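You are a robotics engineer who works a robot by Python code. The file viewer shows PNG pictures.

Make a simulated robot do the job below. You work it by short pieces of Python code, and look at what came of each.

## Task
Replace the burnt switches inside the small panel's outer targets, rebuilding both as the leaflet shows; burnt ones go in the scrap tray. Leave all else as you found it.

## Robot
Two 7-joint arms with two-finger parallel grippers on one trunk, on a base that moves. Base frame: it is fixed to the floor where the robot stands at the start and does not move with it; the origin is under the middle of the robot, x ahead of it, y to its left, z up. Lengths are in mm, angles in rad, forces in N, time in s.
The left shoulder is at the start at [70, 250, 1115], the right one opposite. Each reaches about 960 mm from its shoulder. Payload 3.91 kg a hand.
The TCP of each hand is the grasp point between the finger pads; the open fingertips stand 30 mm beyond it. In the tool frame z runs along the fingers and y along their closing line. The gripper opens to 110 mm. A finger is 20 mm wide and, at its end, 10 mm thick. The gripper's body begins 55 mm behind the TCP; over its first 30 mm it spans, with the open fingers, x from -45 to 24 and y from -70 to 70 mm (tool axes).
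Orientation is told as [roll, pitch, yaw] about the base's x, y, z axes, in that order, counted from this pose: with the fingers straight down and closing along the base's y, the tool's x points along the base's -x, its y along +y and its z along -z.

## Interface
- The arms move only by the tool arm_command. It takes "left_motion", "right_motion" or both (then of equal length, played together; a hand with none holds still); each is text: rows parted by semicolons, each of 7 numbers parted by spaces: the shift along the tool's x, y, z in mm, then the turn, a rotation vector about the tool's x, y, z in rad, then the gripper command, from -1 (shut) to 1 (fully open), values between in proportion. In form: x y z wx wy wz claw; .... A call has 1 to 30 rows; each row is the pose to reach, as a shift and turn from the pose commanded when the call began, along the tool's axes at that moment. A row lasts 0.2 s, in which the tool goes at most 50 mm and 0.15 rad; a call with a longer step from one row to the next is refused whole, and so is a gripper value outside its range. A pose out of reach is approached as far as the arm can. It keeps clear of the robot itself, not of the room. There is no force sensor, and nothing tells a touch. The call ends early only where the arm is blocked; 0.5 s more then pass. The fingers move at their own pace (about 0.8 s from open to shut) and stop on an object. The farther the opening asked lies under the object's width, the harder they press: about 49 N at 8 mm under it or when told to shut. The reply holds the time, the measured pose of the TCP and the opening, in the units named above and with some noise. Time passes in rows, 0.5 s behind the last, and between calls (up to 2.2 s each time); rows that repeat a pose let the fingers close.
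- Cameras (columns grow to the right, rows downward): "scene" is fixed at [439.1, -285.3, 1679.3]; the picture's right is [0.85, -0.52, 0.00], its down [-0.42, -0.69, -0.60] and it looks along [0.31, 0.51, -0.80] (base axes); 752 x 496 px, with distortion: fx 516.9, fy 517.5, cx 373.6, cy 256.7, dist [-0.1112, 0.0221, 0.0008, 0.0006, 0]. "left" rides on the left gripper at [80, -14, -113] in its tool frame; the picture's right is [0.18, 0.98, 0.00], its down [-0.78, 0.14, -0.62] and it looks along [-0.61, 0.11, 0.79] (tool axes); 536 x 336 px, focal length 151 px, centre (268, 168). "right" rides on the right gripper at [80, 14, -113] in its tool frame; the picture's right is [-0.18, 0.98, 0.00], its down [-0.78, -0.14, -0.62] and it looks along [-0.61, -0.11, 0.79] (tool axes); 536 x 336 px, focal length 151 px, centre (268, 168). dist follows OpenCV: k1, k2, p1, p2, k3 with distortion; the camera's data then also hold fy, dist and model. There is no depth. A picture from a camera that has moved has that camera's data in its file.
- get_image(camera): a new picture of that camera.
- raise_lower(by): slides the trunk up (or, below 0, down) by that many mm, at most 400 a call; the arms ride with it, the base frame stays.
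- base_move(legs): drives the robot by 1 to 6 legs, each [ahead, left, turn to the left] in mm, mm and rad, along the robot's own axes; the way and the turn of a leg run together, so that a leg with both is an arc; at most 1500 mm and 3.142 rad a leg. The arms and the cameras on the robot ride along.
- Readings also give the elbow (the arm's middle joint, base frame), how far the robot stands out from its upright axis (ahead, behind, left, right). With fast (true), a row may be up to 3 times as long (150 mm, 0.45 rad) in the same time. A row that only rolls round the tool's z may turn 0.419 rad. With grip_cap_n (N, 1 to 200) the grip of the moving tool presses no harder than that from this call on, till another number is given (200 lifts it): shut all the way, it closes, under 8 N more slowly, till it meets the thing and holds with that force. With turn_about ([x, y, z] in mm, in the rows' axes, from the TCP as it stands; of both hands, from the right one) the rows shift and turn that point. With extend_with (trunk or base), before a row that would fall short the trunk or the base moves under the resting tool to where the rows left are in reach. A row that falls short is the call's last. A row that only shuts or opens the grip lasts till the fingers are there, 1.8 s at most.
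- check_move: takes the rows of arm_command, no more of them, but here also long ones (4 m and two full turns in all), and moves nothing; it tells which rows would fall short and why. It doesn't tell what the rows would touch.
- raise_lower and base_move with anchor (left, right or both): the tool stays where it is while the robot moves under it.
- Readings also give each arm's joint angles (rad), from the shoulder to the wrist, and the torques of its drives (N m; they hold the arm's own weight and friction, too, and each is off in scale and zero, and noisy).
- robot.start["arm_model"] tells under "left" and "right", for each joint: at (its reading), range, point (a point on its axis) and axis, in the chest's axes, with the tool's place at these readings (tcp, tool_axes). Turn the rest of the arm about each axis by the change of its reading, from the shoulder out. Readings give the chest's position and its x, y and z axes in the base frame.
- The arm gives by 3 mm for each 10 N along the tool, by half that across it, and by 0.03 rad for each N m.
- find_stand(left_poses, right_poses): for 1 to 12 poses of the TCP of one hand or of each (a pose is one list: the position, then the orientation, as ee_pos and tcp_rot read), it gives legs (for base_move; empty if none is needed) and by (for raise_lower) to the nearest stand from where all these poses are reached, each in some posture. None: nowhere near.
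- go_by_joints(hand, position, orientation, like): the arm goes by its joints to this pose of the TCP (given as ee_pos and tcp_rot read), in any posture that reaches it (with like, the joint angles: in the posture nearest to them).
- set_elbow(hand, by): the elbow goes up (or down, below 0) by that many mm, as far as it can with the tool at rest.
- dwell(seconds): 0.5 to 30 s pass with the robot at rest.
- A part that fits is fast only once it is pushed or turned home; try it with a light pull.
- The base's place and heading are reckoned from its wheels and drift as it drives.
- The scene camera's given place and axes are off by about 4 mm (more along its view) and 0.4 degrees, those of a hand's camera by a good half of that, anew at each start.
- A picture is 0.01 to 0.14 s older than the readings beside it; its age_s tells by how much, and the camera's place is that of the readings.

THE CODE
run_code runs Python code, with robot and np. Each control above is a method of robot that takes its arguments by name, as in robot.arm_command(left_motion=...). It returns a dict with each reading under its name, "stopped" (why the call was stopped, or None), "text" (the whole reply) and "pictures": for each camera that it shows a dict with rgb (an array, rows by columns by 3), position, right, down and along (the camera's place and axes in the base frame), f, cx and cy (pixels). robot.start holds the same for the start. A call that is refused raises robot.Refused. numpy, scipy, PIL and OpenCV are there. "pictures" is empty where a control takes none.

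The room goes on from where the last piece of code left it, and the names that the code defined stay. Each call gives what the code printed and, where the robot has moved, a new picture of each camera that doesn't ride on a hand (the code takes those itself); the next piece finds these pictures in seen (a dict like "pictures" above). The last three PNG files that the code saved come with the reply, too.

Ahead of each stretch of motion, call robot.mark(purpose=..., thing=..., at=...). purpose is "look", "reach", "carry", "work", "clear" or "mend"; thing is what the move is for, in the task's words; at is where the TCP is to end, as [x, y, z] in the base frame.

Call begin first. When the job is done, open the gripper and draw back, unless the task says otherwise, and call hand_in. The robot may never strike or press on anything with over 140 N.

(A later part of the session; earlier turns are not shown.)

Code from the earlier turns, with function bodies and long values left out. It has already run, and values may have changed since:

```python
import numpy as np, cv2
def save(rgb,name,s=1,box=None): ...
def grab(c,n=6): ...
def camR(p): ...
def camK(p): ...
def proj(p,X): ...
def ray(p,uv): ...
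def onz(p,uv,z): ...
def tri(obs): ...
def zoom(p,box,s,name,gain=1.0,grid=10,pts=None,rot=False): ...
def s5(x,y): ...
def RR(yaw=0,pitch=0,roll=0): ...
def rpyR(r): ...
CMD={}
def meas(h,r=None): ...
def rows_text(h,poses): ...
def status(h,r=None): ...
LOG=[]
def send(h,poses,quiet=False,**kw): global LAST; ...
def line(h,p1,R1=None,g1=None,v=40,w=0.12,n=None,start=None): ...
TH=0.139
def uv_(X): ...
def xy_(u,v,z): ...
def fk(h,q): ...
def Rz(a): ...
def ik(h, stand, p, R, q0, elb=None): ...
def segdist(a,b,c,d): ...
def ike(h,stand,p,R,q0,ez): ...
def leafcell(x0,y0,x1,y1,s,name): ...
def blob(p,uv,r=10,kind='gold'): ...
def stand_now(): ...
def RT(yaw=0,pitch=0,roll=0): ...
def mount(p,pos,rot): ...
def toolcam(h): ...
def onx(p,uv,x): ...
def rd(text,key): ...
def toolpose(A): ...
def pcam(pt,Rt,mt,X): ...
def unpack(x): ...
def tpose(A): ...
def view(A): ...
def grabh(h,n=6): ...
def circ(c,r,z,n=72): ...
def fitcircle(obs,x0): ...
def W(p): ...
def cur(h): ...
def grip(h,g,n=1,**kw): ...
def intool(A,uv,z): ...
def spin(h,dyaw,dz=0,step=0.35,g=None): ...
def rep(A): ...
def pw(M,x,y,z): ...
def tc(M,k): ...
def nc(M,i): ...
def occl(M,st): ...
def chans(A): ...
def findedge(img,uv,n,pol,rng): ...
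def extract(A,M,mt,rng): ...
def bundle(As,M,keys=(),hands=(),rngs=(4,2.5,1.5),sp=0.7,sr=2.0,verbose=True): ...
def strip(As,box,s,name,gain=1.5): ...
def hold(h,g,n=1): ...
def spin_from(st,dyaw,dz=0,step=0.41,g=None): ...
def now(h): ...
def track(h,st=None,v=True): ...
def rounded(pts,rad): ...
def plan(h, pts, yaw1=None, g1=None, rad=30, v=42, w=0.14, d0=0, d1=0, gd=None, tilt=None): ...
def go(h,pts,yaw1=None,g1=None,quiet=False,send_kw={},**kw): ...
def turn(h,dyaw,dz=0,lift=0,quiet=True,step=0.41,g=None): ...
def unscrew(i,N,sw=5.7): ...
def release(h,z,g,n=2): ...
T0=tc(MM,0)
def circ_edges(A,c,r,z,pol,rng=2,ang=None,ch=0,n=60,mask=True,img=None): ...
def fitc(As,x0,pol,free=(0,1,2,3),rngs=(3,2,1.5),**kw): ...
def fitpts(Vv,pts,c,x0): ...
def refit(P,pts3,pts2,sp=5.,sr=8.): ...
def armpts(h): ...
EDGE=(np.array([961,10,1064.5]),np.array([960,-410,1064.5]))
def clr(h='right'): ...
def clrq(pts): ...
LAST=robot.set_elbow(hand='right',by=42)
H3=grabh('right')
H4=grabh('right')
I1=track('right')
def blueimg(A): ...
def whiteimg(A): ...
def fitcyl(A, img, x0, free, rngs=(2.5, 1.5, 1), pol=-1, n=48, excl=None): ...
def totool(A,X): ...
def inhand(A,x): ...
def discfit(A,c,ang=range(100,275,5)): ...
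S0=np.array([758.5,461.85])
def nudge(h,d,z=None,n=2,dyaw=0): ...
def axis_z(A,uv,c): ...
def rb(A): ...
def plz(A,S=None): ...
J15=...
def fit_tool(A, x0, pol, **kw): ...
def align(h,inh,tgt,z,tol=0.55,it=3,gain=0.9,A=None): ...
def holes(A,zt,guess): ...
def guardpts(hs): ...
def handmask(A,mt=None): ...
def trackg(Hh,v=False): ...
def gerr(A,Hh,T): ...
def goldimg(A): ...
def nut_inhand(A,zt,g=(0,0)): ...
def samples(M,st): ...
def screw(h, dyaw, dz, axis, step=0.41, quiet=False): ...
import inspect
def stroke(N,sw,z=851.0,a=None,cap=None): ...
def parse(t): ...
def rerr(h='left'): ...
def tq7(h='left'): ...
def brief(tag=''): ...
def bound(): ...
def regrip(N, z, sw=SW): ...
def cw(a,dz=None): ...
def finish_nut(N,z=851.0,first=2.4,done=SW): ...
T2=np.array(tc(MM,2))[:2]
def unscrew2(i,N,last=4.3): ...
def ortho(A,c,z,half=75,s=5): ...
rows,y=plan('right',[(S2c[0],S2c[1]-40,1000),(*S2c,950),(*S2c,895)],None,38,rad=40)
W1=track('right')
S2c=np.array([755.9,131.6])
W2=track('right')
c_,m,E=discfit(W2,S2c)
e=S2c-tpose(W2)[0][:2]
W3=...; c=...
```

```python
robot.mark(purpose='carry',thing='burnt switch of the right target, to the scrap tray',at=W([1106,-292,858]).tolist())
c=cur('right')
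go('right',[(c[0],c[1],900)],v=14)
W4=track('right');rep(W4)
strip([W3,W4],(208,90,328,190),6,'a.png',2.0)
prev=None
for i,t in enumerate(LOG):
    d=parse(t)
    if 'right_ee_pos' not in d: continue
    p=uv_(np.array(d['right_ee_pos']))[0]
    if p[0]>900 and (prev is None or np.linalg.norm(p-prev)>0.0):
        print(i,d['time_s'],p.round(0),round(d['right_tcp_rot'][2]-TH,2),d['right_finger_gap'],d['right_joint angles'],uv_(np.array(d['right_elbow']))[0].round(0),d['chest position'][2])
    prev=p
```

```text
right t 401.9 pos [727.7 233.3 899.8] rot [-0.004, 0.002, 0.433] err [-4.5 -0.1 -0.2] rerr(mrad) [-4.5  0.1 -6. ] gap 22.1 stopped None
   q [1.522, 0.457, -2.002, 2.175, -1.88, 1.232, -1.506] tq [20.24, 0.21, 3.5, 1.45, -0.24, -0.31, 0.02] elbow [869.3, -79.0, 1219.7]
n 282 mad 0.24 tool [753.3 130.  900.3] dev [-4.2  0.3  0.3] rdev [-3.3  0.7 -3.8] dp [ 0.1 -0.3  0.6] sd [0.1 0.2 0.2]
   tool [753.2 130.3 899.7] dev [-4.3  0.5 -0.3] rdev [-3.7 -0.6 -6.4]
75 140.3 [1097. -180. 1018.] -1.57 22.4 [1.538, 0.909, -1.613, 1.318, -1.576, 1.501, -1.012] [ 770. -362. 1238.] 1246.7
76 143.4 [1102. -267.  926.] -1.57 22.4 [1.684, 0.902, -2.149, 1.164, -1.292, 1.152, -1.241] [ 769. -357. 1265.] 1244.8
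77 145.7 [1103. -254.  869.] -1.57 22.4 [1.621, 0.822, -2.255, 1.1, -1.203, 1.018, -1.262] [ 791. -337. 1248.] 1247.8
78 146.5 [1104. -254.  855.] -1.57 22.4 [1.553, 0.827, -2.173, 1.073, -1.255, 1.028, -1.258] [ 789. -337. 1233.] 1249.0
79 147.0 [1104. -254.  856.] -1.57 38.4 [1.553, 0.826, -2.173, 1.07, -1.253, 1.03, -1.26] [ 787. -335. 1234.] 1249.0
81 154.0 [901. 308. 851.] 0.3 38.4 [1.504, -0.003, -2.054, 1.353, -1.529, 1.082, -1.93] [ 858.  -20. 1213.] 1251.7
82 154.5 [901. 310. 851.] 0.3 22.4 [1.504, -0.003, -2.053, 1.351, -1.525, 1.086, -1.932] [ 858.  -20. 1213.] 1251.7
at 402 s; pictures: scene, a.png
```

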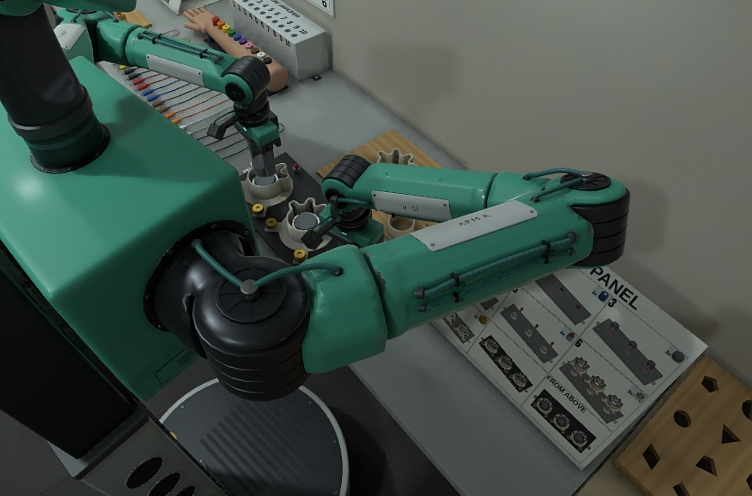

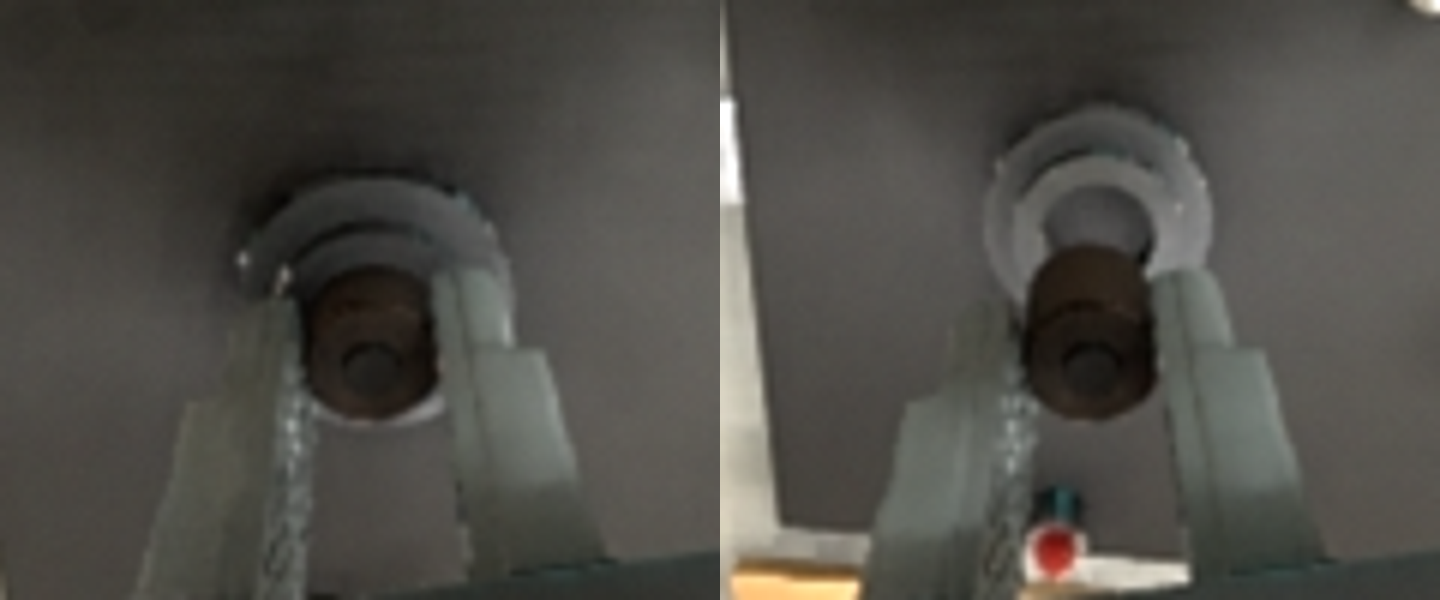

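```python
c=cur('right')
pts=[(c[0]+15,c[1]+8,1000),(900,175,1025),(1092,175,1025),(1098,-190,1025)]
rows,y=plan('right',pts,-1.57,rad=70,d0=330,d1=20);print(len(rows))
ck=robot.check_move(right_motion=rows_text('right',rows))['text'];print(ck)
if 'every row' in ck:
    go('right',pts,-1.57,rad=70,d0=330,d1=20);clr()
    W5=grabh('right',3);rep(W5)
    zoom(W5,(0,0,536,336),2,'a.png',1.2,grid=0,pts=proj(view(W5),[[1108,-255,830],[1098,-298,808]]))
```

```text
24
every row is in reach
right t 407.1 pos [1112.4  -37.2 1022.9] rot [-0.002, 0.001, -1.432] err [-1.3 -1.2 -2.1] rerr(mrad) [ 0.7  2.1 -1. ] gap 22.1 stopped None
   q [1.724, 0.906, -1.908, 1.319, -1.422, 1.384, -1.042] tq [24.06, -1.59, 4.84, -1.95, -0.23, -0.13, 0.09] elbow [812.7, -248.2, 1279.8]
   forearm-leaflet 175.0 elbow [ 769.6 -361.2 1279.3] wrist [1093.7 -193.6 1214.4] fk tcp [1093.6 -192.7 1024.4] slope 11.0
   tool [1097.  -191.2 1022. ] dev [-1.  -1.2 -3. ] rdev [ 1.4  2.4 -0.7]
at 407 s; pictures: scene, a.png
```

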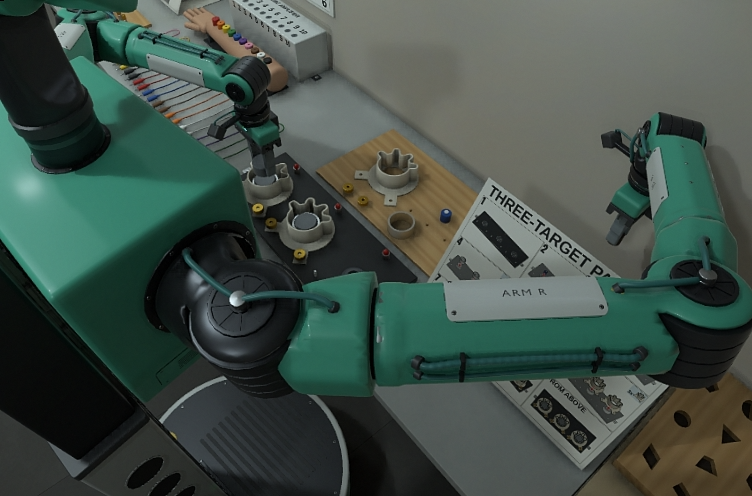

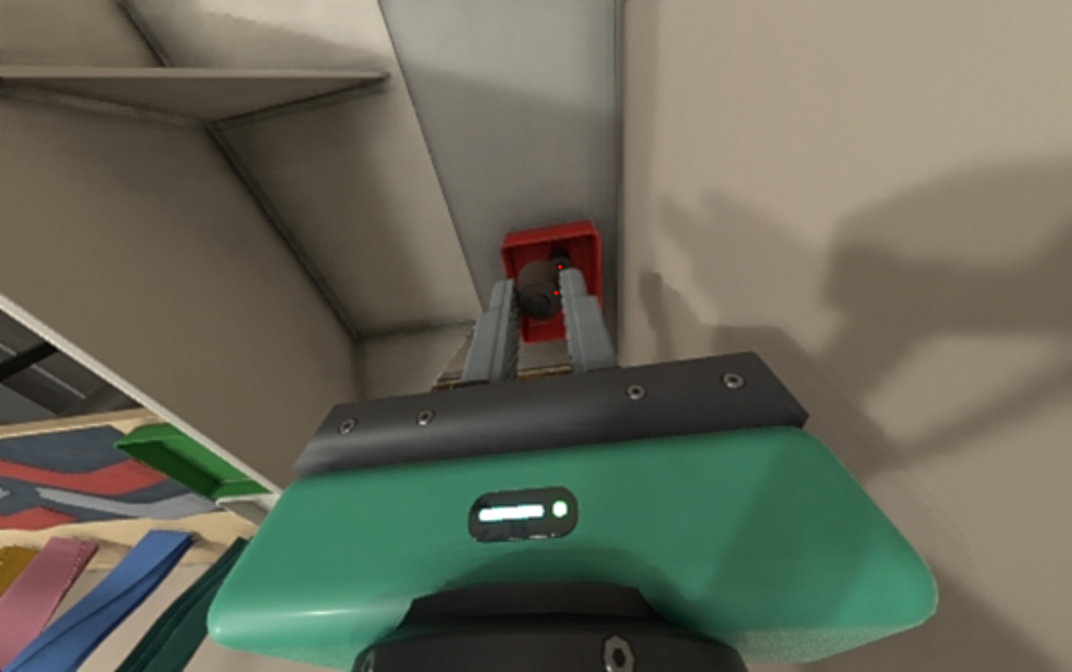

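```python
def clr_pts(pts):
    d=pts[5]-pts[4];a=pts[5]-d/np.linalg.norm(d)*370
    t=np.linspace(0,1,300)[:,None];A=a+t*(pts[5]-a);B=EDGE[0]+t*(EDGE[1]-EDGE[0])
    return np.min(np.linalg.norm(A[:,None]-B[None],axis=2))
q0=np.array(LAST['right_joint angles'])
for p in [(1098,-190,1025),(1103,-295,930),(1103,-295,856),(1104,-254,855),(1015,127,855),(1015,127,900)]:
    for ez in (1180,1210,1240,1270,1300,1400):
        yaw=-1.57 if p[1]<0 else 0.3
        q,e,pts=ike('right',stand_now(),np.array(p,float),RR(yaw),q0,ez)
        print(p,ez,'err %.1f'%e,'elbow',pts[3].round(0),'clr %.0f'%clr_pts(pts),q.round(2))
print(EDGE)
```

```text
(1098, -190, 1025) 1180 err 0.0 elbow [ 768. -356. 1180.] clr 133 [ 1.3  0.9 -1.2  1.3 -1.8  1.7 -1.1]
(1098, -190, 1025) 1210 err 0.0 elbow [ 769. -361. 1210.] clr 147 [ 1.4  0.9 -1.4  1.3 -1.7  1.6 -1. ]
(1098, -190, 1025) 1240 err 0.0 elbow [ 771. -362. 1240.] clr 161 [ 1.6  0.9 -1.6  1.3 -1.6  1.5 -1. ]
(1098, -190, 1025) 1270 err 0.0 elbow [ 773. -359. 1270.] clr 173 [ 1.7  0.9 -1.8  1.3 -1.5  1.4 -1. ]
(1098, -190, 1025) 1300 err 0.0 elbow [ 775. -351. 1300.] clr 183 [ 1.8  0.9 -2.   1.3 -1.3  1.3 -1.1]
(1098, -190, 1025) 1400 err 0.0 elbow [ 785. -309. 1374.] clr 198 [ 2.   0.7 -2.5  1.3 -1.   1.1 -1.2]
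(1103, -295, 930) 1180 err 0.0 elbow [ 747. -379. 1180.] clr 78 [ 1.3  1.  -1.4  1.1 -1.7  1.4 -1.3]
(1103, -295, 930) 1210 err 0.0 elbow [ 753. -378. 1210.] clr 90 [ 1.4  1.  -1.7  1.1 -1.5  1.3 -1.3]
(1103, -295, 930) 1240 err 0.0 elbow [ 761. -372. 1240.] clr 101 [ 1.6  0.9 -2.   1.1 -1.4  1.2 -1.3]
(1103, -295, 930) 1270 err 0.0 elbow [ 771. -361. 1270.] clr 112 [ 1.7  0.9 -2.2  1.1 -1.2  1.1 -1.3]
(1103, -295, 930) 1300 err 0.0 elbow [ 782. -342. 1300.] clr 121 [ 1.8  0.8 -2.5  1.1 -1.   1.  -1.4]
(1103, -295, 930) 1400 err 0.1 elbow [ 786. -336. 1307.] clr 124 [ 1.8  0.8 -2.5  1.1 -1.   1.  -1.4]
(1103, -295, 856) 1180 err 0.0 elbow [ 764. -361. 1180.] clr 36 [ 1.3  0.9 -1.7  1.  -1.5  1.2 -1.3]
(1103, -295, 856) 1210 err 0.0 elbow [ 776. -353. 1210.] clr 50 [ 1.5  0.9 -2.   1.  -1.3  1.1 -1.3]
(1103, -295, 856) 1240 err 0.0 elbow [ 790. -338. 1240.] clr 63 [ 1.6  0.8 -2.3  1.  -1.1  1.  -1.4]
(1103, -295, 856) 1270 err 0.0 elbow [ 804. -317. 1264.] clr 74 [ 1.7  0.8 -2.5  1.  -0.9  0.9 -1.4]
(1103, -295, 856) 1300 err 0.0 elbow [ 804. -317. 1264.] clr 74 [ 1.7  0.8 -2.5  1.  -0.9  0.9 -1.4]
(1103, -295, 856) 1400 err 0.1 elbow [ 804. -317. 1264.] clr 74 [ 1.7  0.8 -2.5  1.  -0.9  0.9 -1.4]
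(1104, -254, 855) 1180 err 0.0 elbow [ 773. -351. 1180.] clr 38 [ 1.3  0.9 -1.7  1.1 -1.5  1.2 -1.2]
(1104, -254, 855) 1210 err 0.0 elbow [ 784. -343. 1210.] clr 51 [ 1.5  0.8 -2.   1.1 -1.4  1.1 -1.2]
(1104, -254, 855) 1240 err 0.0 elbow [ 798. -327. 1240.] clr 65 [ 1.6  0.8 -2.3  1.1 -1.2  1.  -1.3]
(1104, -254, 855) 1270 err 0.0 elbow [ 813. -302. 1269.] clr 77 [ 1.7  0.7 -2.5  1.1 -0.9  0.9 -1.4]
(1104, -254, 855) 1300 err 0.0 elbow [ 813. -302. 1269.] clr 77 [ 1.7  0.7 -2.5  1.1 -0.9  0.9 -1.4]
(1104, -254, 855) 1400 err 0.1 elbow [ 813. -302. 1269.] clr 77 [ 1.7  0.7 -2.5  1.1 -0.9  0.9 -1.4]
(1015, 127, 855) 1180 err 0.0 elbow [ 855. -179. 1180.] clr 28 [ 1.4  0.4 -1.9  1.4 -1.6  1.2 -2.3]
(1015, 127, 855) 1210 err 0.0 elbow [ 861. -167. 1210.] clr 40 [ 1.5  0.4 -2.   1.4 -1.5  1.1 -2.3]
(1015, 127, 855) 1240 err 0.0 elbow [ 865. -150. 1240.] clr 52 [ 1.6  0.3 -2.2  1.4 -1.4  1.  -2.3]
(1015, 127, 855) 1270 err 0.0 elbow [ 867. -128. 1270.] clr 65 [ 1.7  0.2 -2.3  1.4 -1.3  0.9 -2.3]
(1015, 127, 855) 1300 err 0.0 elbow [ 865.  -96. 1300.] clr 78 [ 1.7  0.2 -2.5  1.4 -1.1  0.8 -2.4]
(1015, 127, 855) 1400 err 0.1 elbow [ 863.  -84. 1310.] clr 82 [ 1.8  0.1 -2.5  1.4 -1.   0.8 -2.4]
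(1015, 127, 900) 1180 err 0.0 elbow [ 852. -193. 1180.] clr 55 [ 1.4  0.4 -1.7  1.4 -1.7  1.3 -2.3]
(1015, 127, 900) 1210 err 0.0 elbow [ 857. -186. 1210.] clr 66 [ 1.5  0.4 -1.9  1.4 -1.6  1.2 -2.3]
(1015, 127, 900) 1240 err 0.0 elbow [ 861. -175. 1240.] clr 76 [ 1.6  0.4 -2.   1.4 -1.5  1.1 -2.3]
(1015, 127, 900) 1270 err 0.0 elbow [ 864. -159. 1270.] clr 86 [ 1.7  0.3 -2.1  1.4 -1.4  1.1 -2.3]
(1015, 127, 900) 1300 err 0.0 elbow [ 863. -138. 1300.] clr 96 [ 1.7  0.3 -2.3  1.4 -1.2  0.9 -2.3]
(1015, 127, 900) 1400 err 0.0 elbow [ 856.  -89. 1346.] clr 110 [ 1.9  0.1 -2.5  1.4 -1.   0.8 -2.4]
(array([ 961. ,   10. , 1064.5]), array([ 960. , -410. , 1064.5]))
at 407 s; pictures: none, as the robot has not moved
```

```python
LAST=robot.set_elbow(hand='right',by=85);LOG.append(LAST['text']);clr()
go('right',[(1102,-296,985),(1102,-296,915)],rad=45);clr()
W6=grabh('right',3);rep(W6)
zoom(W6,(168,60,368,230),5,'a.png',1.5,grid=0,pts=proj(view(W6),[[1108,-255,830],[1102,-296,808],[1052,-220,836],[1147,-220,836],[1052,-345,836],[1147,-345,836]]))
```

```text
forearm-leaflet 193.0 elbow [ 780.2 -322.6 1363.7] wrist [1093.1 -192.9 1213.3] fk tcp [1092.8 -192.2 1023.3] slope 25.0
right t 410.8 pos [1130.8 -143.1  911.6] rot [-0.002, 0.001, -1.43] err [-1.6 -2.6 -3.4] rerr(mrad) [0.7 2.1 1. ] gap 22.1 stopped None
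   q [1.639, 0.927, -2.135, 1.114, -1.288, 1.136, -1.312] tq [24.16, -0.21, 3.05, -2.49, -0.3, -0.34, 0.06] elbow [809.0, -256.9, 1253.6]
   forearm-leaflet 93.0 elbow [ 764.5 -369.3 1252.6] wrist [1096.2 -300.3 1102.2] fk tcp [1096.1 -299.4  912.2] slope 25.0
   tool [1100.5 -297.7  911.7] dev [-1.5 -1.7 -3.3] rdev [1.4 2.8 1.9]
at 411 s; pictures: scene, a.png
```

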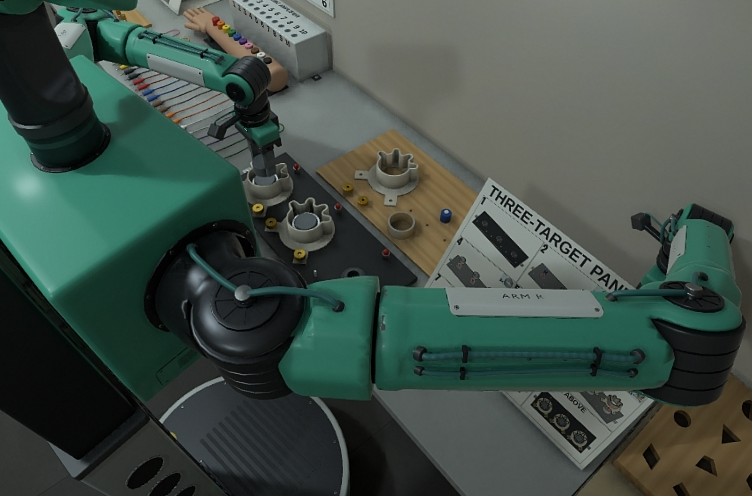

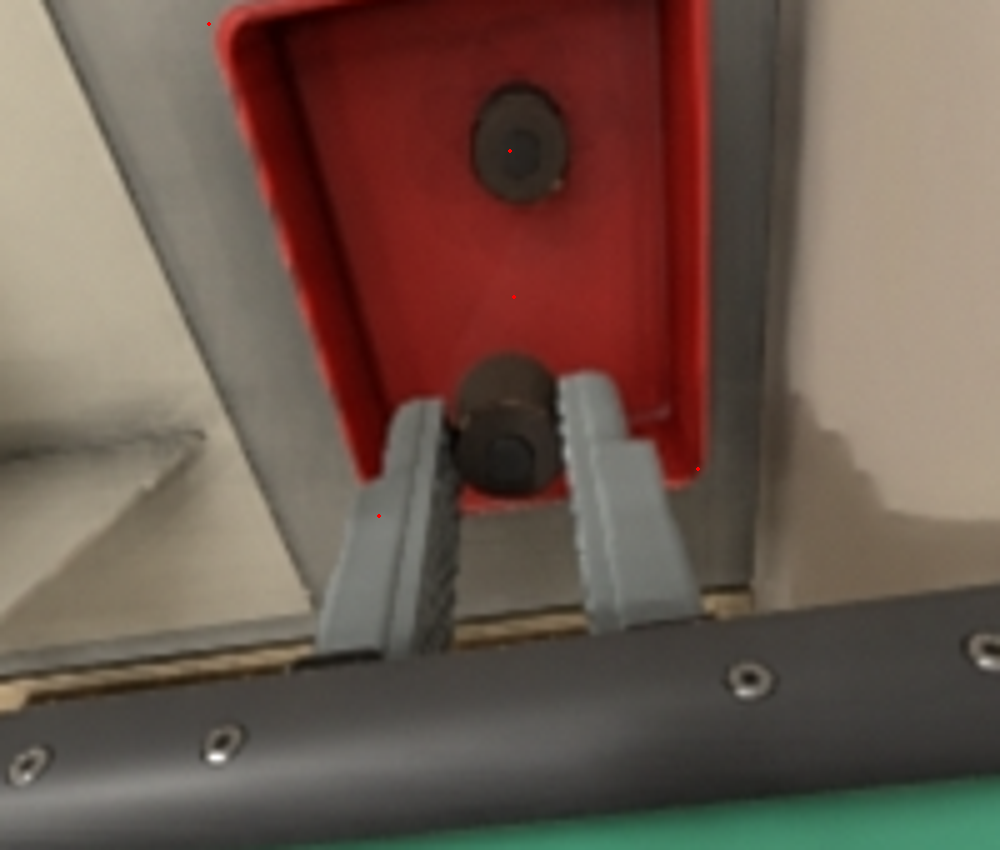

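```python
LAST=robot.set_elbow(hand='right',by=44);LOG.append(LAST['text']);clr()
go('right',[(1103,-295,860)],v=30);clr()
W7=grabh('right',3);rep(W7)
zoom(W7,(168,60,368,230),4,'a.png',1.5,grid=0)
```

```text
forearm-leaflet 110.0 elbow [ 784.8 -340.2 1299.4] wrist [1097.5 -300.1 1104.5] fk tcp [1097.4 -299.2  914.5] slope 33.0
right t 412.9 pos [1131.1 -141.3  858.7] rot [-0.004, 0.001, -1.43] err [-2.1 -2.  -1.3] rerr(mrad) [0.4 4.1 1. ] gap 22.1 stopped None
   q [1.583, 0.852, -2.255, 1.028, -1.169, 1.011, -1.368] tq [24.46, 0.18, 2.49, -3.69, -0.27, -0.39, 0.04] elbow [820.9, -235.4, 1239.7]
   forearm-leaflet 61.0 elbow [ 783.2 -345.8 1238.9] wrist [1097.8 -298.9 1048.8] fk tcp [1097.4 -298.   858.8] slope 32.0
   tool [1101.1 -297.   857.7] dev [-1.9 -2.  -2.3] rdev [1.5 3.7 1.2]
at 413 s; pictures: scene, a.png
```

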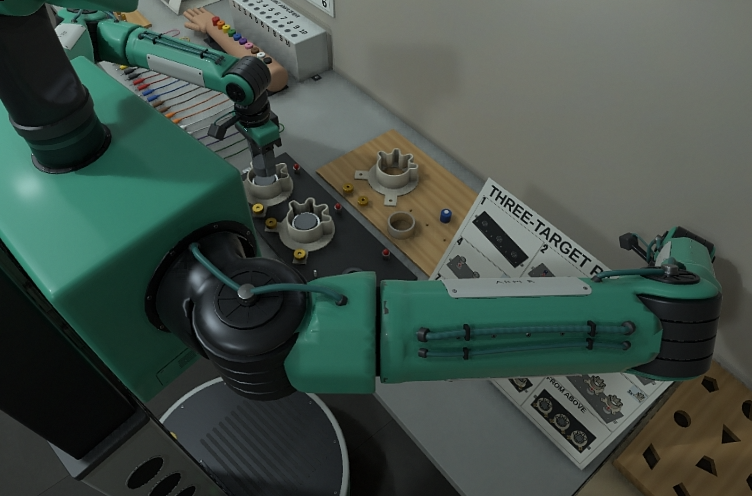

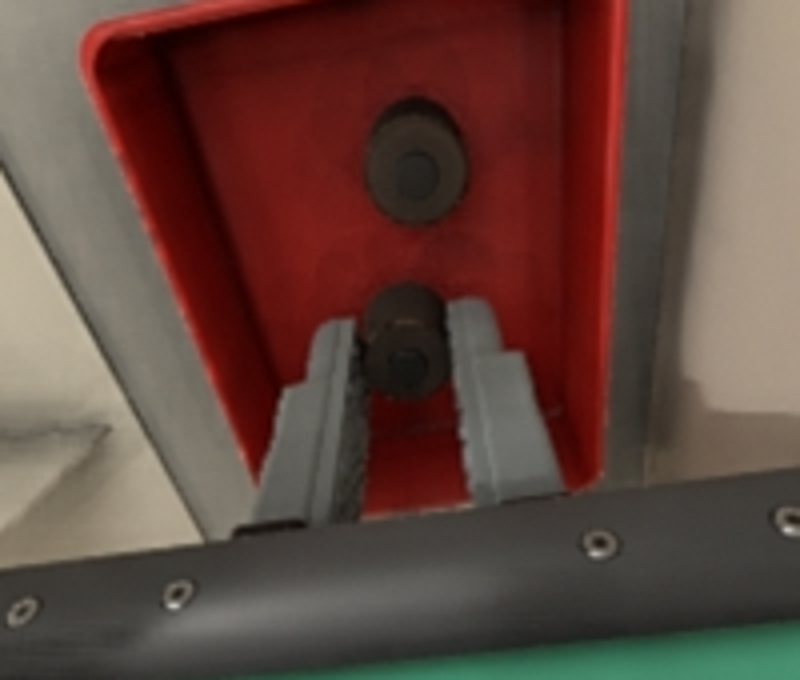

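```python
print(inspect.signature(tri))
a=(168+521/5-0.5,60+153/5-0.5);b=(168+415/4-0.5,60+175/4-0.5)
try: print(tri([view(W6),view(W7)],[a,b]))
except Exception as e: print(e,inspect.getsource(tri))
for A in (H3,H4,I1): print(tpose(A)[0],A['gap'])
strip([W7,H3,H4],(218,110,318,190),4,'a.png',2)
```

```text
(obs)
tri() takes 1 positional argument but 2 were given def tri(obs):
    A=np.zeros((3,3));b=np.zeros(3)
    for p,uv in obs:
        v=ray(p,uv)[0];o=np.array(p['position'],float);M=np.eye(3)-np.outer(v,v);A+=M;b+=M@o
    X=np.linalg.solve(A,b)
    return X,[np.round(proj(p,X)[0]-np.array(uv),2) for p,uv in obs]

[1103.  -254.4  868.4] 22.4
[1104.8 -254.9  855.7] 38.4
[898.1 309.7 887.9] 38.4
at 413 s; pictures: a.png
```

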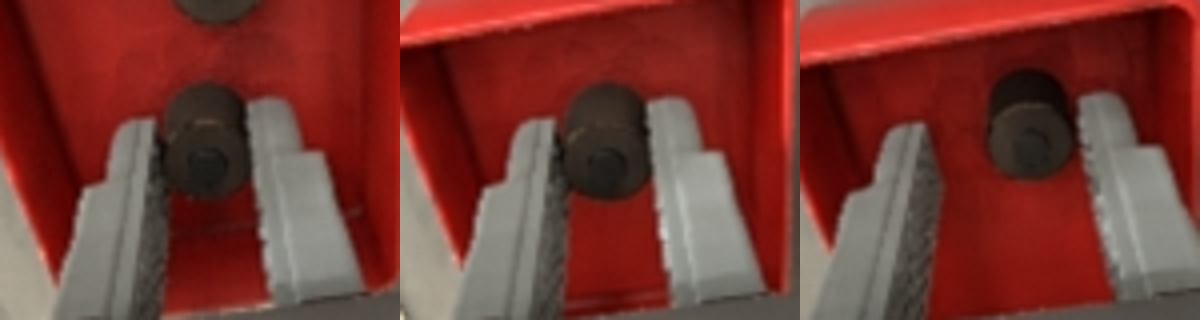

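```python
h=(218+230/4-0.5,110+146/4-0.5)
print(tri([(view(W6),a),(view(W7),b),(view(H4),h)]))
print(tri([(view(W7),b),(view(H4),h)]))
```

```text
(array([1110. , -256.4,  825.6]), [array([-0.3, -0.1]), array([0.6, 0.1]), array([-0.2, -0. ])])
(array([1109.8, -256.1,  826.2]), [array([ 0.4, -0.1]), array([-0.3,  0. ])])
at 413 s; pictures: none, as the robot has not moved
```

```python
LAST=robot.set_elbow(hand='right',by=25);LOG.append(LAST['text']);clr()
pts_,P_=armpts('right')
if clr_pts(pts_)>69: nudge('right',(0,0),849.5,n=2);status('right');clr()
robot.mark(purpose='clear',thing='burnt switch in the scrap tray',at=W([1100,-290,1020]).tolist())
grip('right',38,quiet=True)
W8=grabh('right',3);rep(W8)
zoom(W8,(168,60,368,230),4,'a.png',1.5,grid=0)
```

```text
forearm-leaflet 72.0 elbow [ 799.  -325.7 1264.2] wrist [1099.3 -298.6 1048.6] fk tcp [1099.  -297.6  858.6] slope 37.0
right t 414.6 pos [1130.3 -139.3  847.5] rot [-0.002, 0.001, -1.43] err [-2.9  0.  -2. ] rerr(mrad) [0.7 2.1 1. ] gap 22.1 stopped None
   q [1.648, 0.792, -2.452, 1.019, -1.002, 0.929, -1.417] tq [25.51, 0.03, 1.82, -4.2, -0.29, -0.32, 0.06] elbow [830.4, -210.6, 1251.2]
   forearm-leaflet 63.0 elbow [ 796.9 -329.3 1251.2] wrist [1098.9 -298.  1038.6] fk tcp [1099.  -297.2  848.6] slope 37.0
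   tool [1099.9 -295.7  846.2] dev [-3.1 -0.7 -3.3] rdev [2.1 3.3 1.9]
at 415 s; pictures: scene, a.png
```

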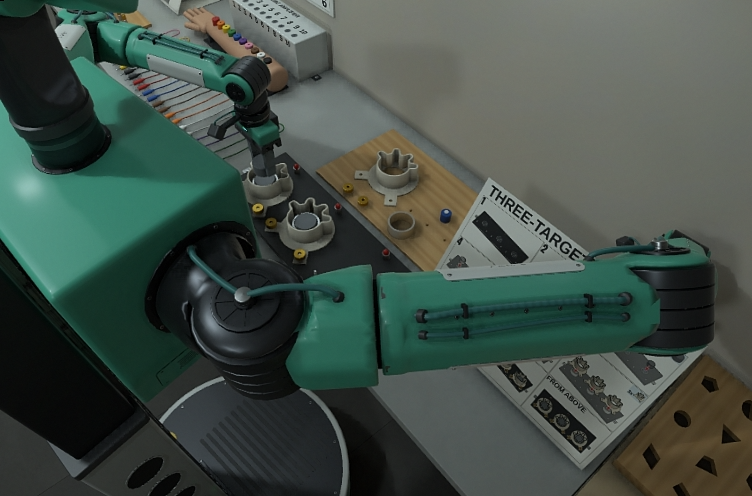

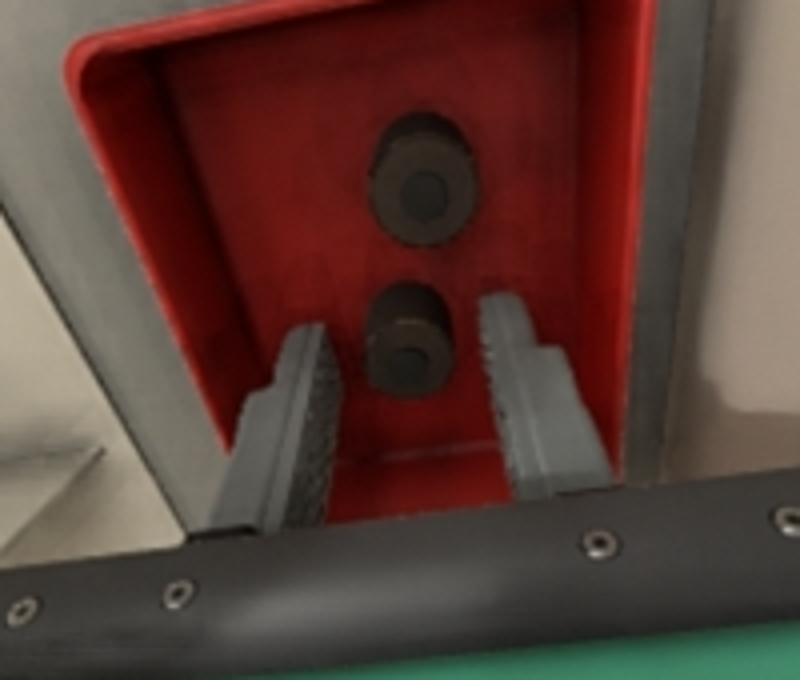

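```python
SP2=np.array([1015.,127.])
robot.mark(purpose='reach',thing='spare switch on the board',at=W([*SP2,854.5]).tolist())
c=cur('right')
pts=[(c[0]-2,c[1],1025),(1092,110,1025),(SP2[0]+2,SP2[1],1000),(SP2[0]+2,SP2[1],935)]
rows,y=plan('right',pts,0.3,rad=50,d0=200,d1=70);print(len(rows))
ck=robot.check_move(right_motion=rows_text('right',rows))['text'];print(ck)
if 'every row' in ck:
    go('right',pts,0.3,rad=50,d0=200,d1=70);clr()
    X1=grabh('right',4);rep(X1)
    x,m,E=fitcyl(X1,blueimg(X1),[*SP2,831,808.5,12],(0,1),rngs=(5,2.5,1.5,1));print(x,m)
    zoom(X1,(168,60,368,230),5,'a.png',1.3,grid=0,pts=E)
```

```text
22
every row is in reach
right t 420.6 pos [986.  267.5 935.3] rot [-0.001, 0.004, 0.434] err [-3.6  0.8  0.3] rerr(mrad) [-2.6  3.2 -5. ] gap 38.4 stopped None
   q [1.655, 0.398, -2.023, 1.464, -1.442, 1.162, -2.265] tq [27.73, 0.64, 4.42, -1.29, -0.21, -0.14, 0.04] elbow [874.0, -58.5, 1272.6]
   forearm-leaflet 109.0 elbow [ 859.8 -180.  1272.1] wrist [1011.3  126.2 1128.3] fk tcp [1011.7  126.5  938.3] slope 23.0
   tool [1013.6  128.4  934.9] dev [-3.4  1.4 -0.1] rdev [-2.1  2.9 -4.9]
[1014.   129.6  831.   808.5   12. ] 0.34634884967748025
at 421 s; pictures: scene, a.png
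```

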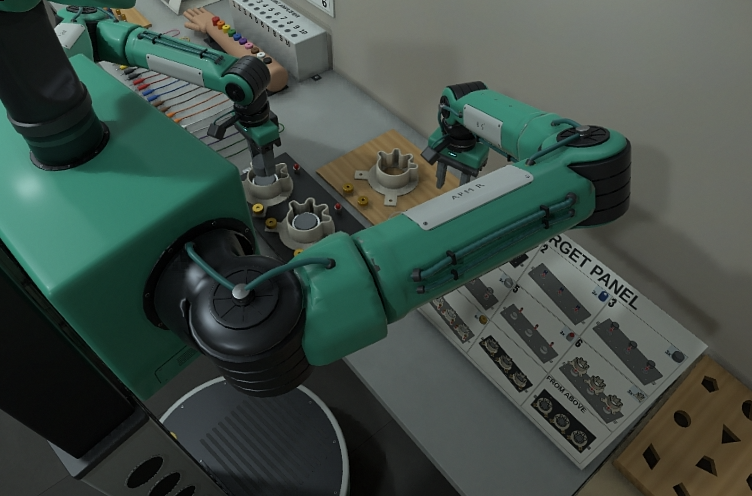

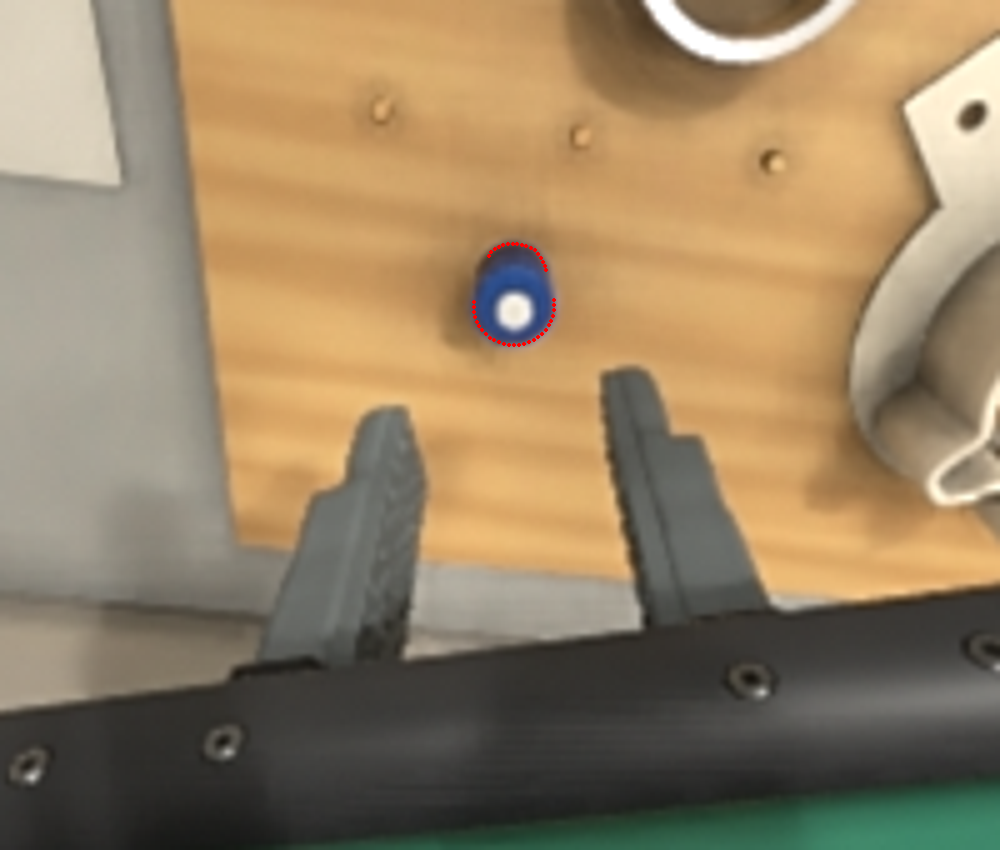

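```python
SP2=np.array([1014.,129.6])
LAST=robot.set_elbow(hand='right',by=100);LOG.append(LAST['text']);clr()
c=cur('right')
send('right',line('right',W([c[0]+0.4,c[1]+1.2,872]),n=2));clr()
X2=grabh('right',4);rep(X2)
x,m,E=fitcyl(X2,blueimg(X2),[*SP2,831,808.5,12],(0,1),rngs=(3,2,1.5,1));print(x,m)
zoom(X2,(198,90,338,200),5,'a.png',1.3,grid=0,pts=E)
```

```text
forearm-leaflet 134.0 elbow [ 848.7  -96.1 1374.7] wrist [1013.2  125.9 1127.7] fk tcp [1013.1  126.4  937.7] slope 44.0
right t 422.8 pos [986.4 268.9 870.7] rot [0.0, 0.006, 0.439] err [-3.4  1.  -1.3] rerr(mrad) [-2.6  5.4 -0. ] gap 38.4 stopped None
   q [1.751, 0.215, -2.419, 1.388, -1.152, 0.838, -2.363] tq [27.82, 0.27, 2.51, -3.66, -0.33, -0.28, 0.09] elbow [870.7, 8.4, 1304.1]
   forearm-leaflet 84.0 elbow [ 864.5 -111.4 1303.6] wrist [1012.7  127.6 1062.2] fk tcp [1012.3  127.7  872.2] slope 42.0
   tool [1014.8  129.6  870. ] dev [-2.6  1.4 -2. ] rdev [-1.2  4.8  0.8]
[1015.5  130.2  831.   808.5   12. ] 0.4646532243605881
at 423 s; pictures: scene, a.png
```

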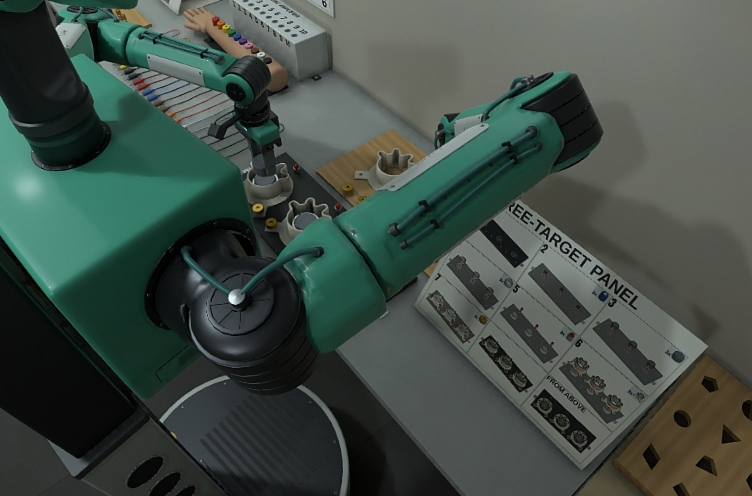

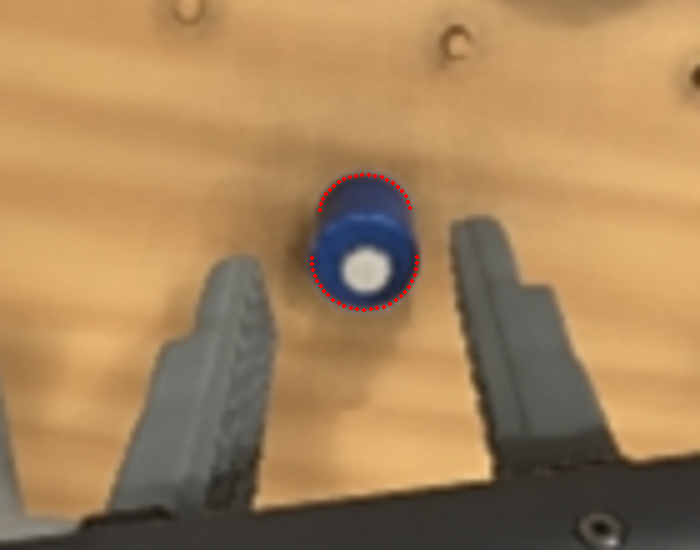

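```python
nudge('right',(0.6,0.6),856.3,n=2);status('right');clr()
grip('right',0,n=2)
X3=grabh('right',4);rep(X3)
p,R=tpose(X3);yv=R[:2,1]
x,m,E=fitcyl(X3,blueimg(X3),[*p[:2],831,808.5,12],(0,1),rngs=(3,2,1.5,1),excl=lambda d:np.abs(d@yv)<0.8);print(x,m,totool(X3,x[:3]))
zoom(X3,(198,90,338,200),5,'a.png',1.3,grid=0,pts=E)
```

```text
right t 423.8 pos [988.5 269.8 854.6] rot [0.0, 0.004, 0.439] err [-1.8  1.2 -1.7] rerr(mrad) [-1.7  3.6 -0. ] gap 38.4 stopped None
   q [1.693, 0.232, -2.368, 1.36, -1.22, 0.862, -2.347] tq [27.55, 0.16, 2.77, -2.71, -0.33, -0.32, 0.05] elbow [872.8, 4.6, 1283.3]
   forearm-leaflet 71.0 elbow [ 866.8 -117.8 1283.3] wrist [1014.   127.7 1047.9] fk tcp [1013.6  128.   857.9] slope 41.0
right t 424.6 pos [988.3 269.7 854.5] rot [-0.002, 0.005, 0.443] err [-2.   1.1 -1.8] rerr(mrad) [-3.9  3.7  4. ] gap 22.3 stopped None
   q [1.693, 0.23, -2.368, 1.36, -1.22, 0.864, -2.347] tq [28.57, 1.01, 2.88, -2.88, -0.32, -0.28, 0.03] elbow [871.7, 3.7, 1284.9]
   tool [1015.9  130.1  854. ] dev [-2.1  1.3 -2.3] rdev [-3.3  3.3  3. ]
[1015.6  129.7  831.   808.5   12. ] 0.5921309378416275 [ 0.3 -0.2 23. ]
at 425 s; pictures: scene, a.png
```

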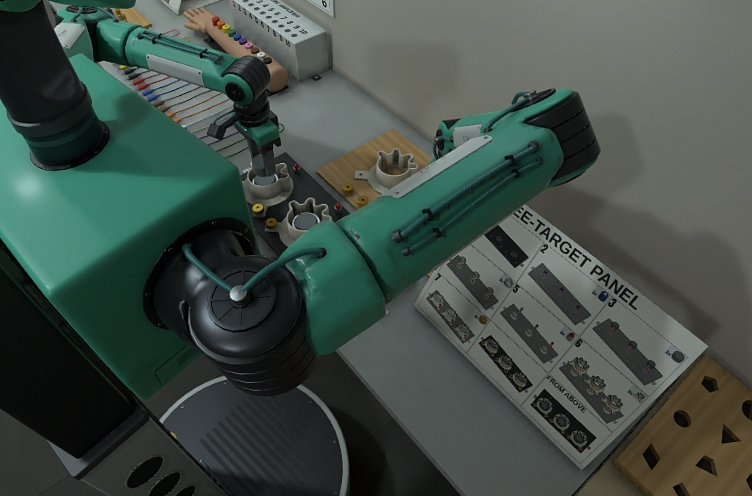

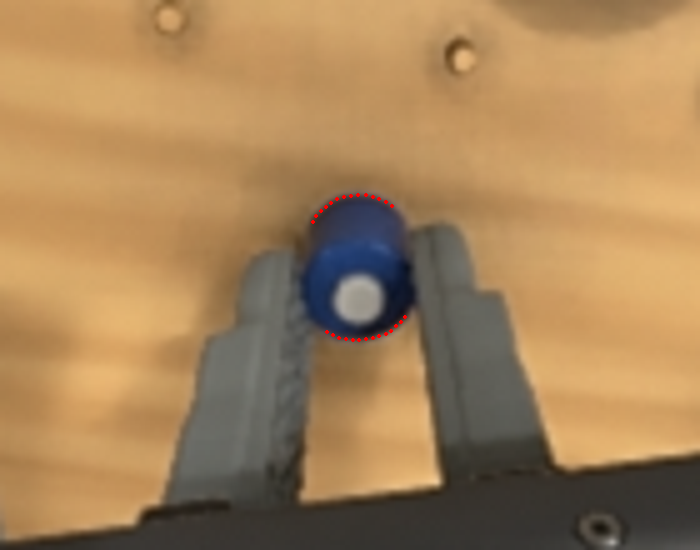

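```python
robot.mark(purpose='carry',thing='new switch, into the right socket',at=W([*S2c,858]).tolist())
c=cur('right')
go('right',[(c[0],c[1],935),(S2c[0]+1.5,S2c[1]-1.2,935),(S2c[0]+1.5,S2c[1]-1.2,878)],rad=28);clr()
X4=track('right');rep(X4)
c_,m,E0=discfit(X4,S2c);print('socket',c_,m)
p,R=tpose(X4);yv=R[:2,1];Xg=inhand(X4,np.array([0.3,-0.2,23.]))
x,m,E=fitcyl(X4,blueimg(X4),[*Xg,Xg[2]-22.5,12],(0,1),rngs=(2,1.5,1),excl=lambda d:np.abs(d@yv)<0.8);print(x,m,totool(X4,x[:3]))
zoom(X4,(198,80,338,190),6,'a.png',1.8,grid=0,pts=np.r_[E,E0])
```

```text
right t 427.3 pos [728.1 234.7 877.1] rot [-0.002, 0.005, 0.439] err [-3.9  0.6 -0.9] rerr(mrad) [-3.9  3.7  0. ] gap 22.3 stopped None
   q [1.695, 0.325, -2.251, 2.14, -1.84, 0.974, -1.438] tq [21.57, 0.41, 2.83, 0.59, -0.33, -0.28, 0.01] elbow [876.6, -32.8, 1281.0]
   forearm-leaflet 178.0 elbow [ 862.8 -153.2 1279.5] wrist [ 752.8  129.8 1067. ] fk tcp [752.7 129.6 877. ] slope 34.0
n 242 mad 0.17 tool [754.7 131.  876.8] dev [-2.7  0.6 -1.2] rdev [-3.4  4.1  3.7] dp [ 1.1 -0.9  0.9] sd [0.1 0.2 0.2]
   tool [753.6 132.  875.9] dev [-3.8  1.6 -2.1] rdev [-3.1  3.8  1.8]
socket [756.  131.7] 0.07826477278740995
[753.7 130.6 853.8 831.3  12. ] 0.2670486329876596 [ 0.9 -0.1 23. ]
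at 427 s; pictures: scene, a.png
```

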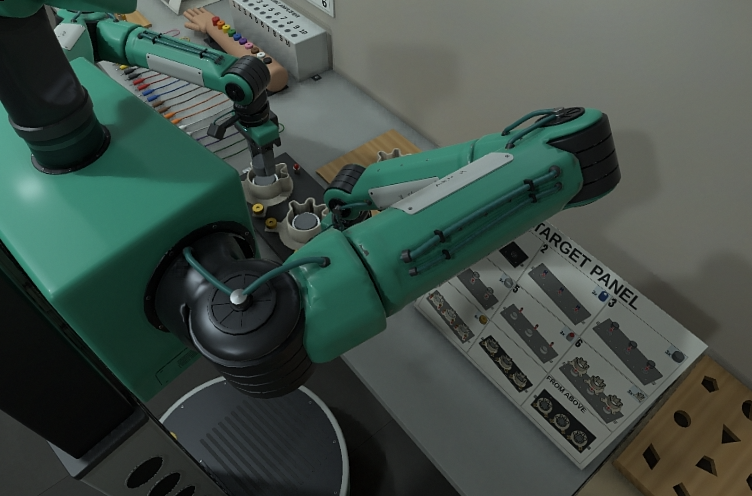

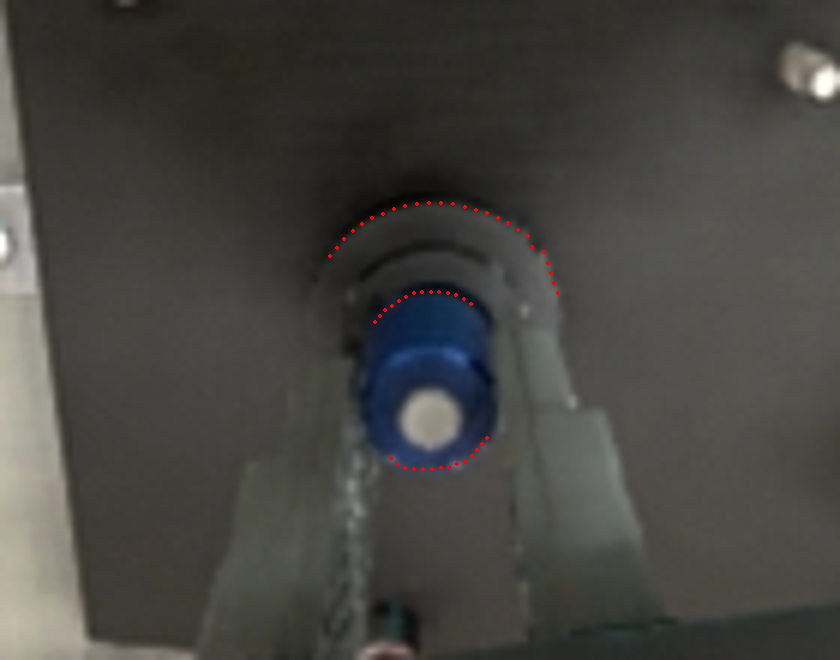

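```python
inhS=np.array([0.5,-0.15,42.]);S2c=np.array([755.9,131.6])
X5=align('right',inhS,S2c,876,tol=0.6,it=2,gain=0.9,A=X4);rep(X5)
zoom(X5,(198,80,338,190),6,'a.png',1.8,grid=0)
```

```text
off [1.8 1. ] z 834.8
   off [0.1 0.9] z 834.6
   off [-0.1 -0.7] z 834.1
   tool [757.3 133.4 875.3] dev [-1.9  1.3 -0.7] rdev [-4.1  3.6  1.5]
at 428 s; pictures: scene, a.png
```

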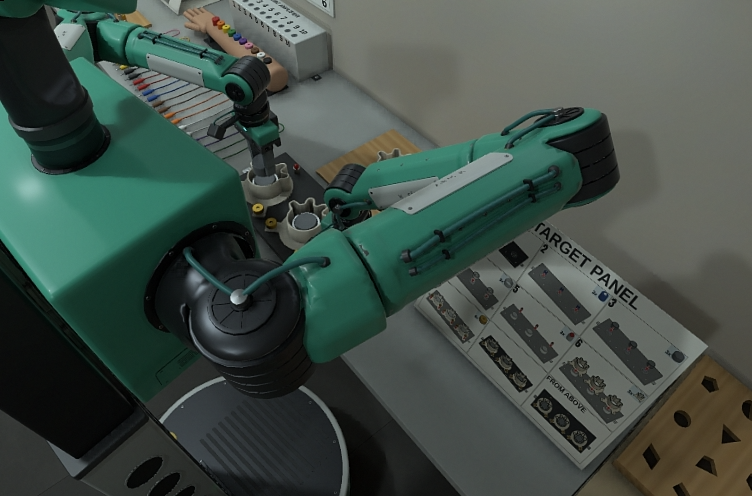

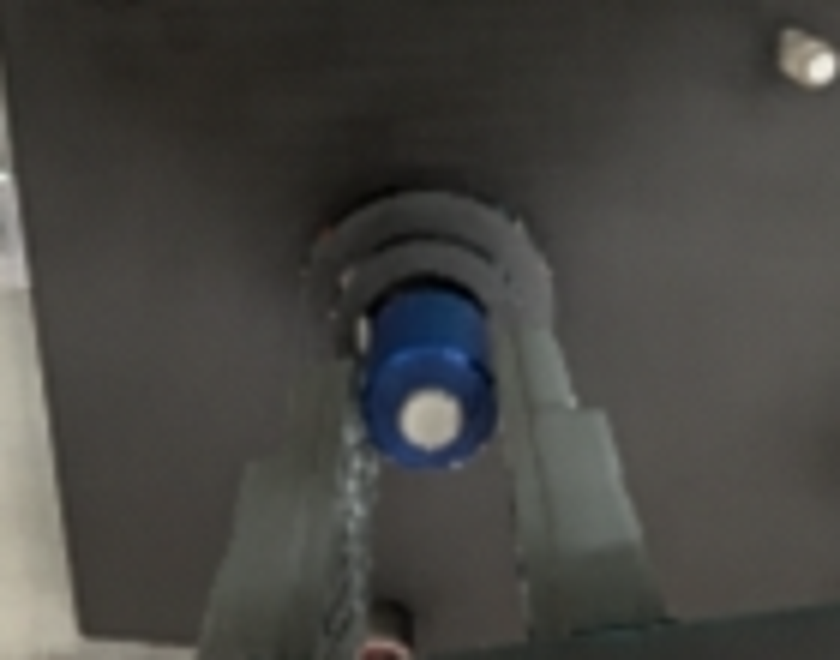

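```python
robot.mark(purpose='work',thing='new switch, press home in the right socket',at=W([*S2c,858]).tolist())
nudge('right',(0,-0.6),865,n=2);status('right')
X6=track('right');rep(X6)
X7=None
if tpose(X6)[0][2]<866.5:
    nudge('right',(0,0),853.5,n=3);status('right')
    X7=track('right');rep(X7);plz(X7,S2c)
    strip([X6,X7,J15 if False else W3],(218,100,318,180),5,'a.png',2.0)
```

```text
right t 429.3 pos [730.9 235.  864.2] rot [0.0, 0.004, 0.439] err [-2.7 -0.4 -0.8] rerr(mrad) [-1.7  3.6 -0. ] gap 22.3 stopped None
   q [1.67, 0.319, -2.26, 2.119, -1.861, 0.965, -1.438] tq [21.3, 0.71, 2.8, 1.41, -0.32, -0.31, 0.06] elbow [876.6, -28.4, 1272.8]
n 218 mad 0.17 tool [756.5 131.4 865.1] dev [-2.6 -0.1  0.1] rdev [-2.5  5.3  3.8] dp [ 0.  -1.   1.7] sd [0.1 0.2 0.2]
   tool [756.5 132.4 863.4] dev [-2.6  0.9 -1.6] rdev [-2.4  4.3  1.4]
right t 430.4 pos [730.3 237.3 857.2] rot [-0.001, 0.003, 0.443] err [-3.3  1.9  3.7] rerr(mrad) [-2.2  2.3  4. ] gap 22.3 stopped None
   q [1.613, 0.346, -2.217, 2.107, -1.892, 1.016, -1.456] tq [16.81, 0.05, 0.24, 0.46, -0.22, -0.4, 0.03] elbow [875.7, -40.5, 1252.5]
n 204 mad 0.16 tool [756.  131.9 859. ] dev [-3.2  0.4  5.5] rdev [-1.7  2.6  5. ] dp [-0.4 -1.5  1.4] sd [0.1 0.2 0.2]
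   tool [756.3 133.4 857.6] dev [-2.8  1.9  4.1] rdev [-2.5  2.1  3.7]
   plunger z 837.69 off 0.14 socket [755.7 131.3] tool z 859.00
at 430 s; pictures: scene, a.png
```

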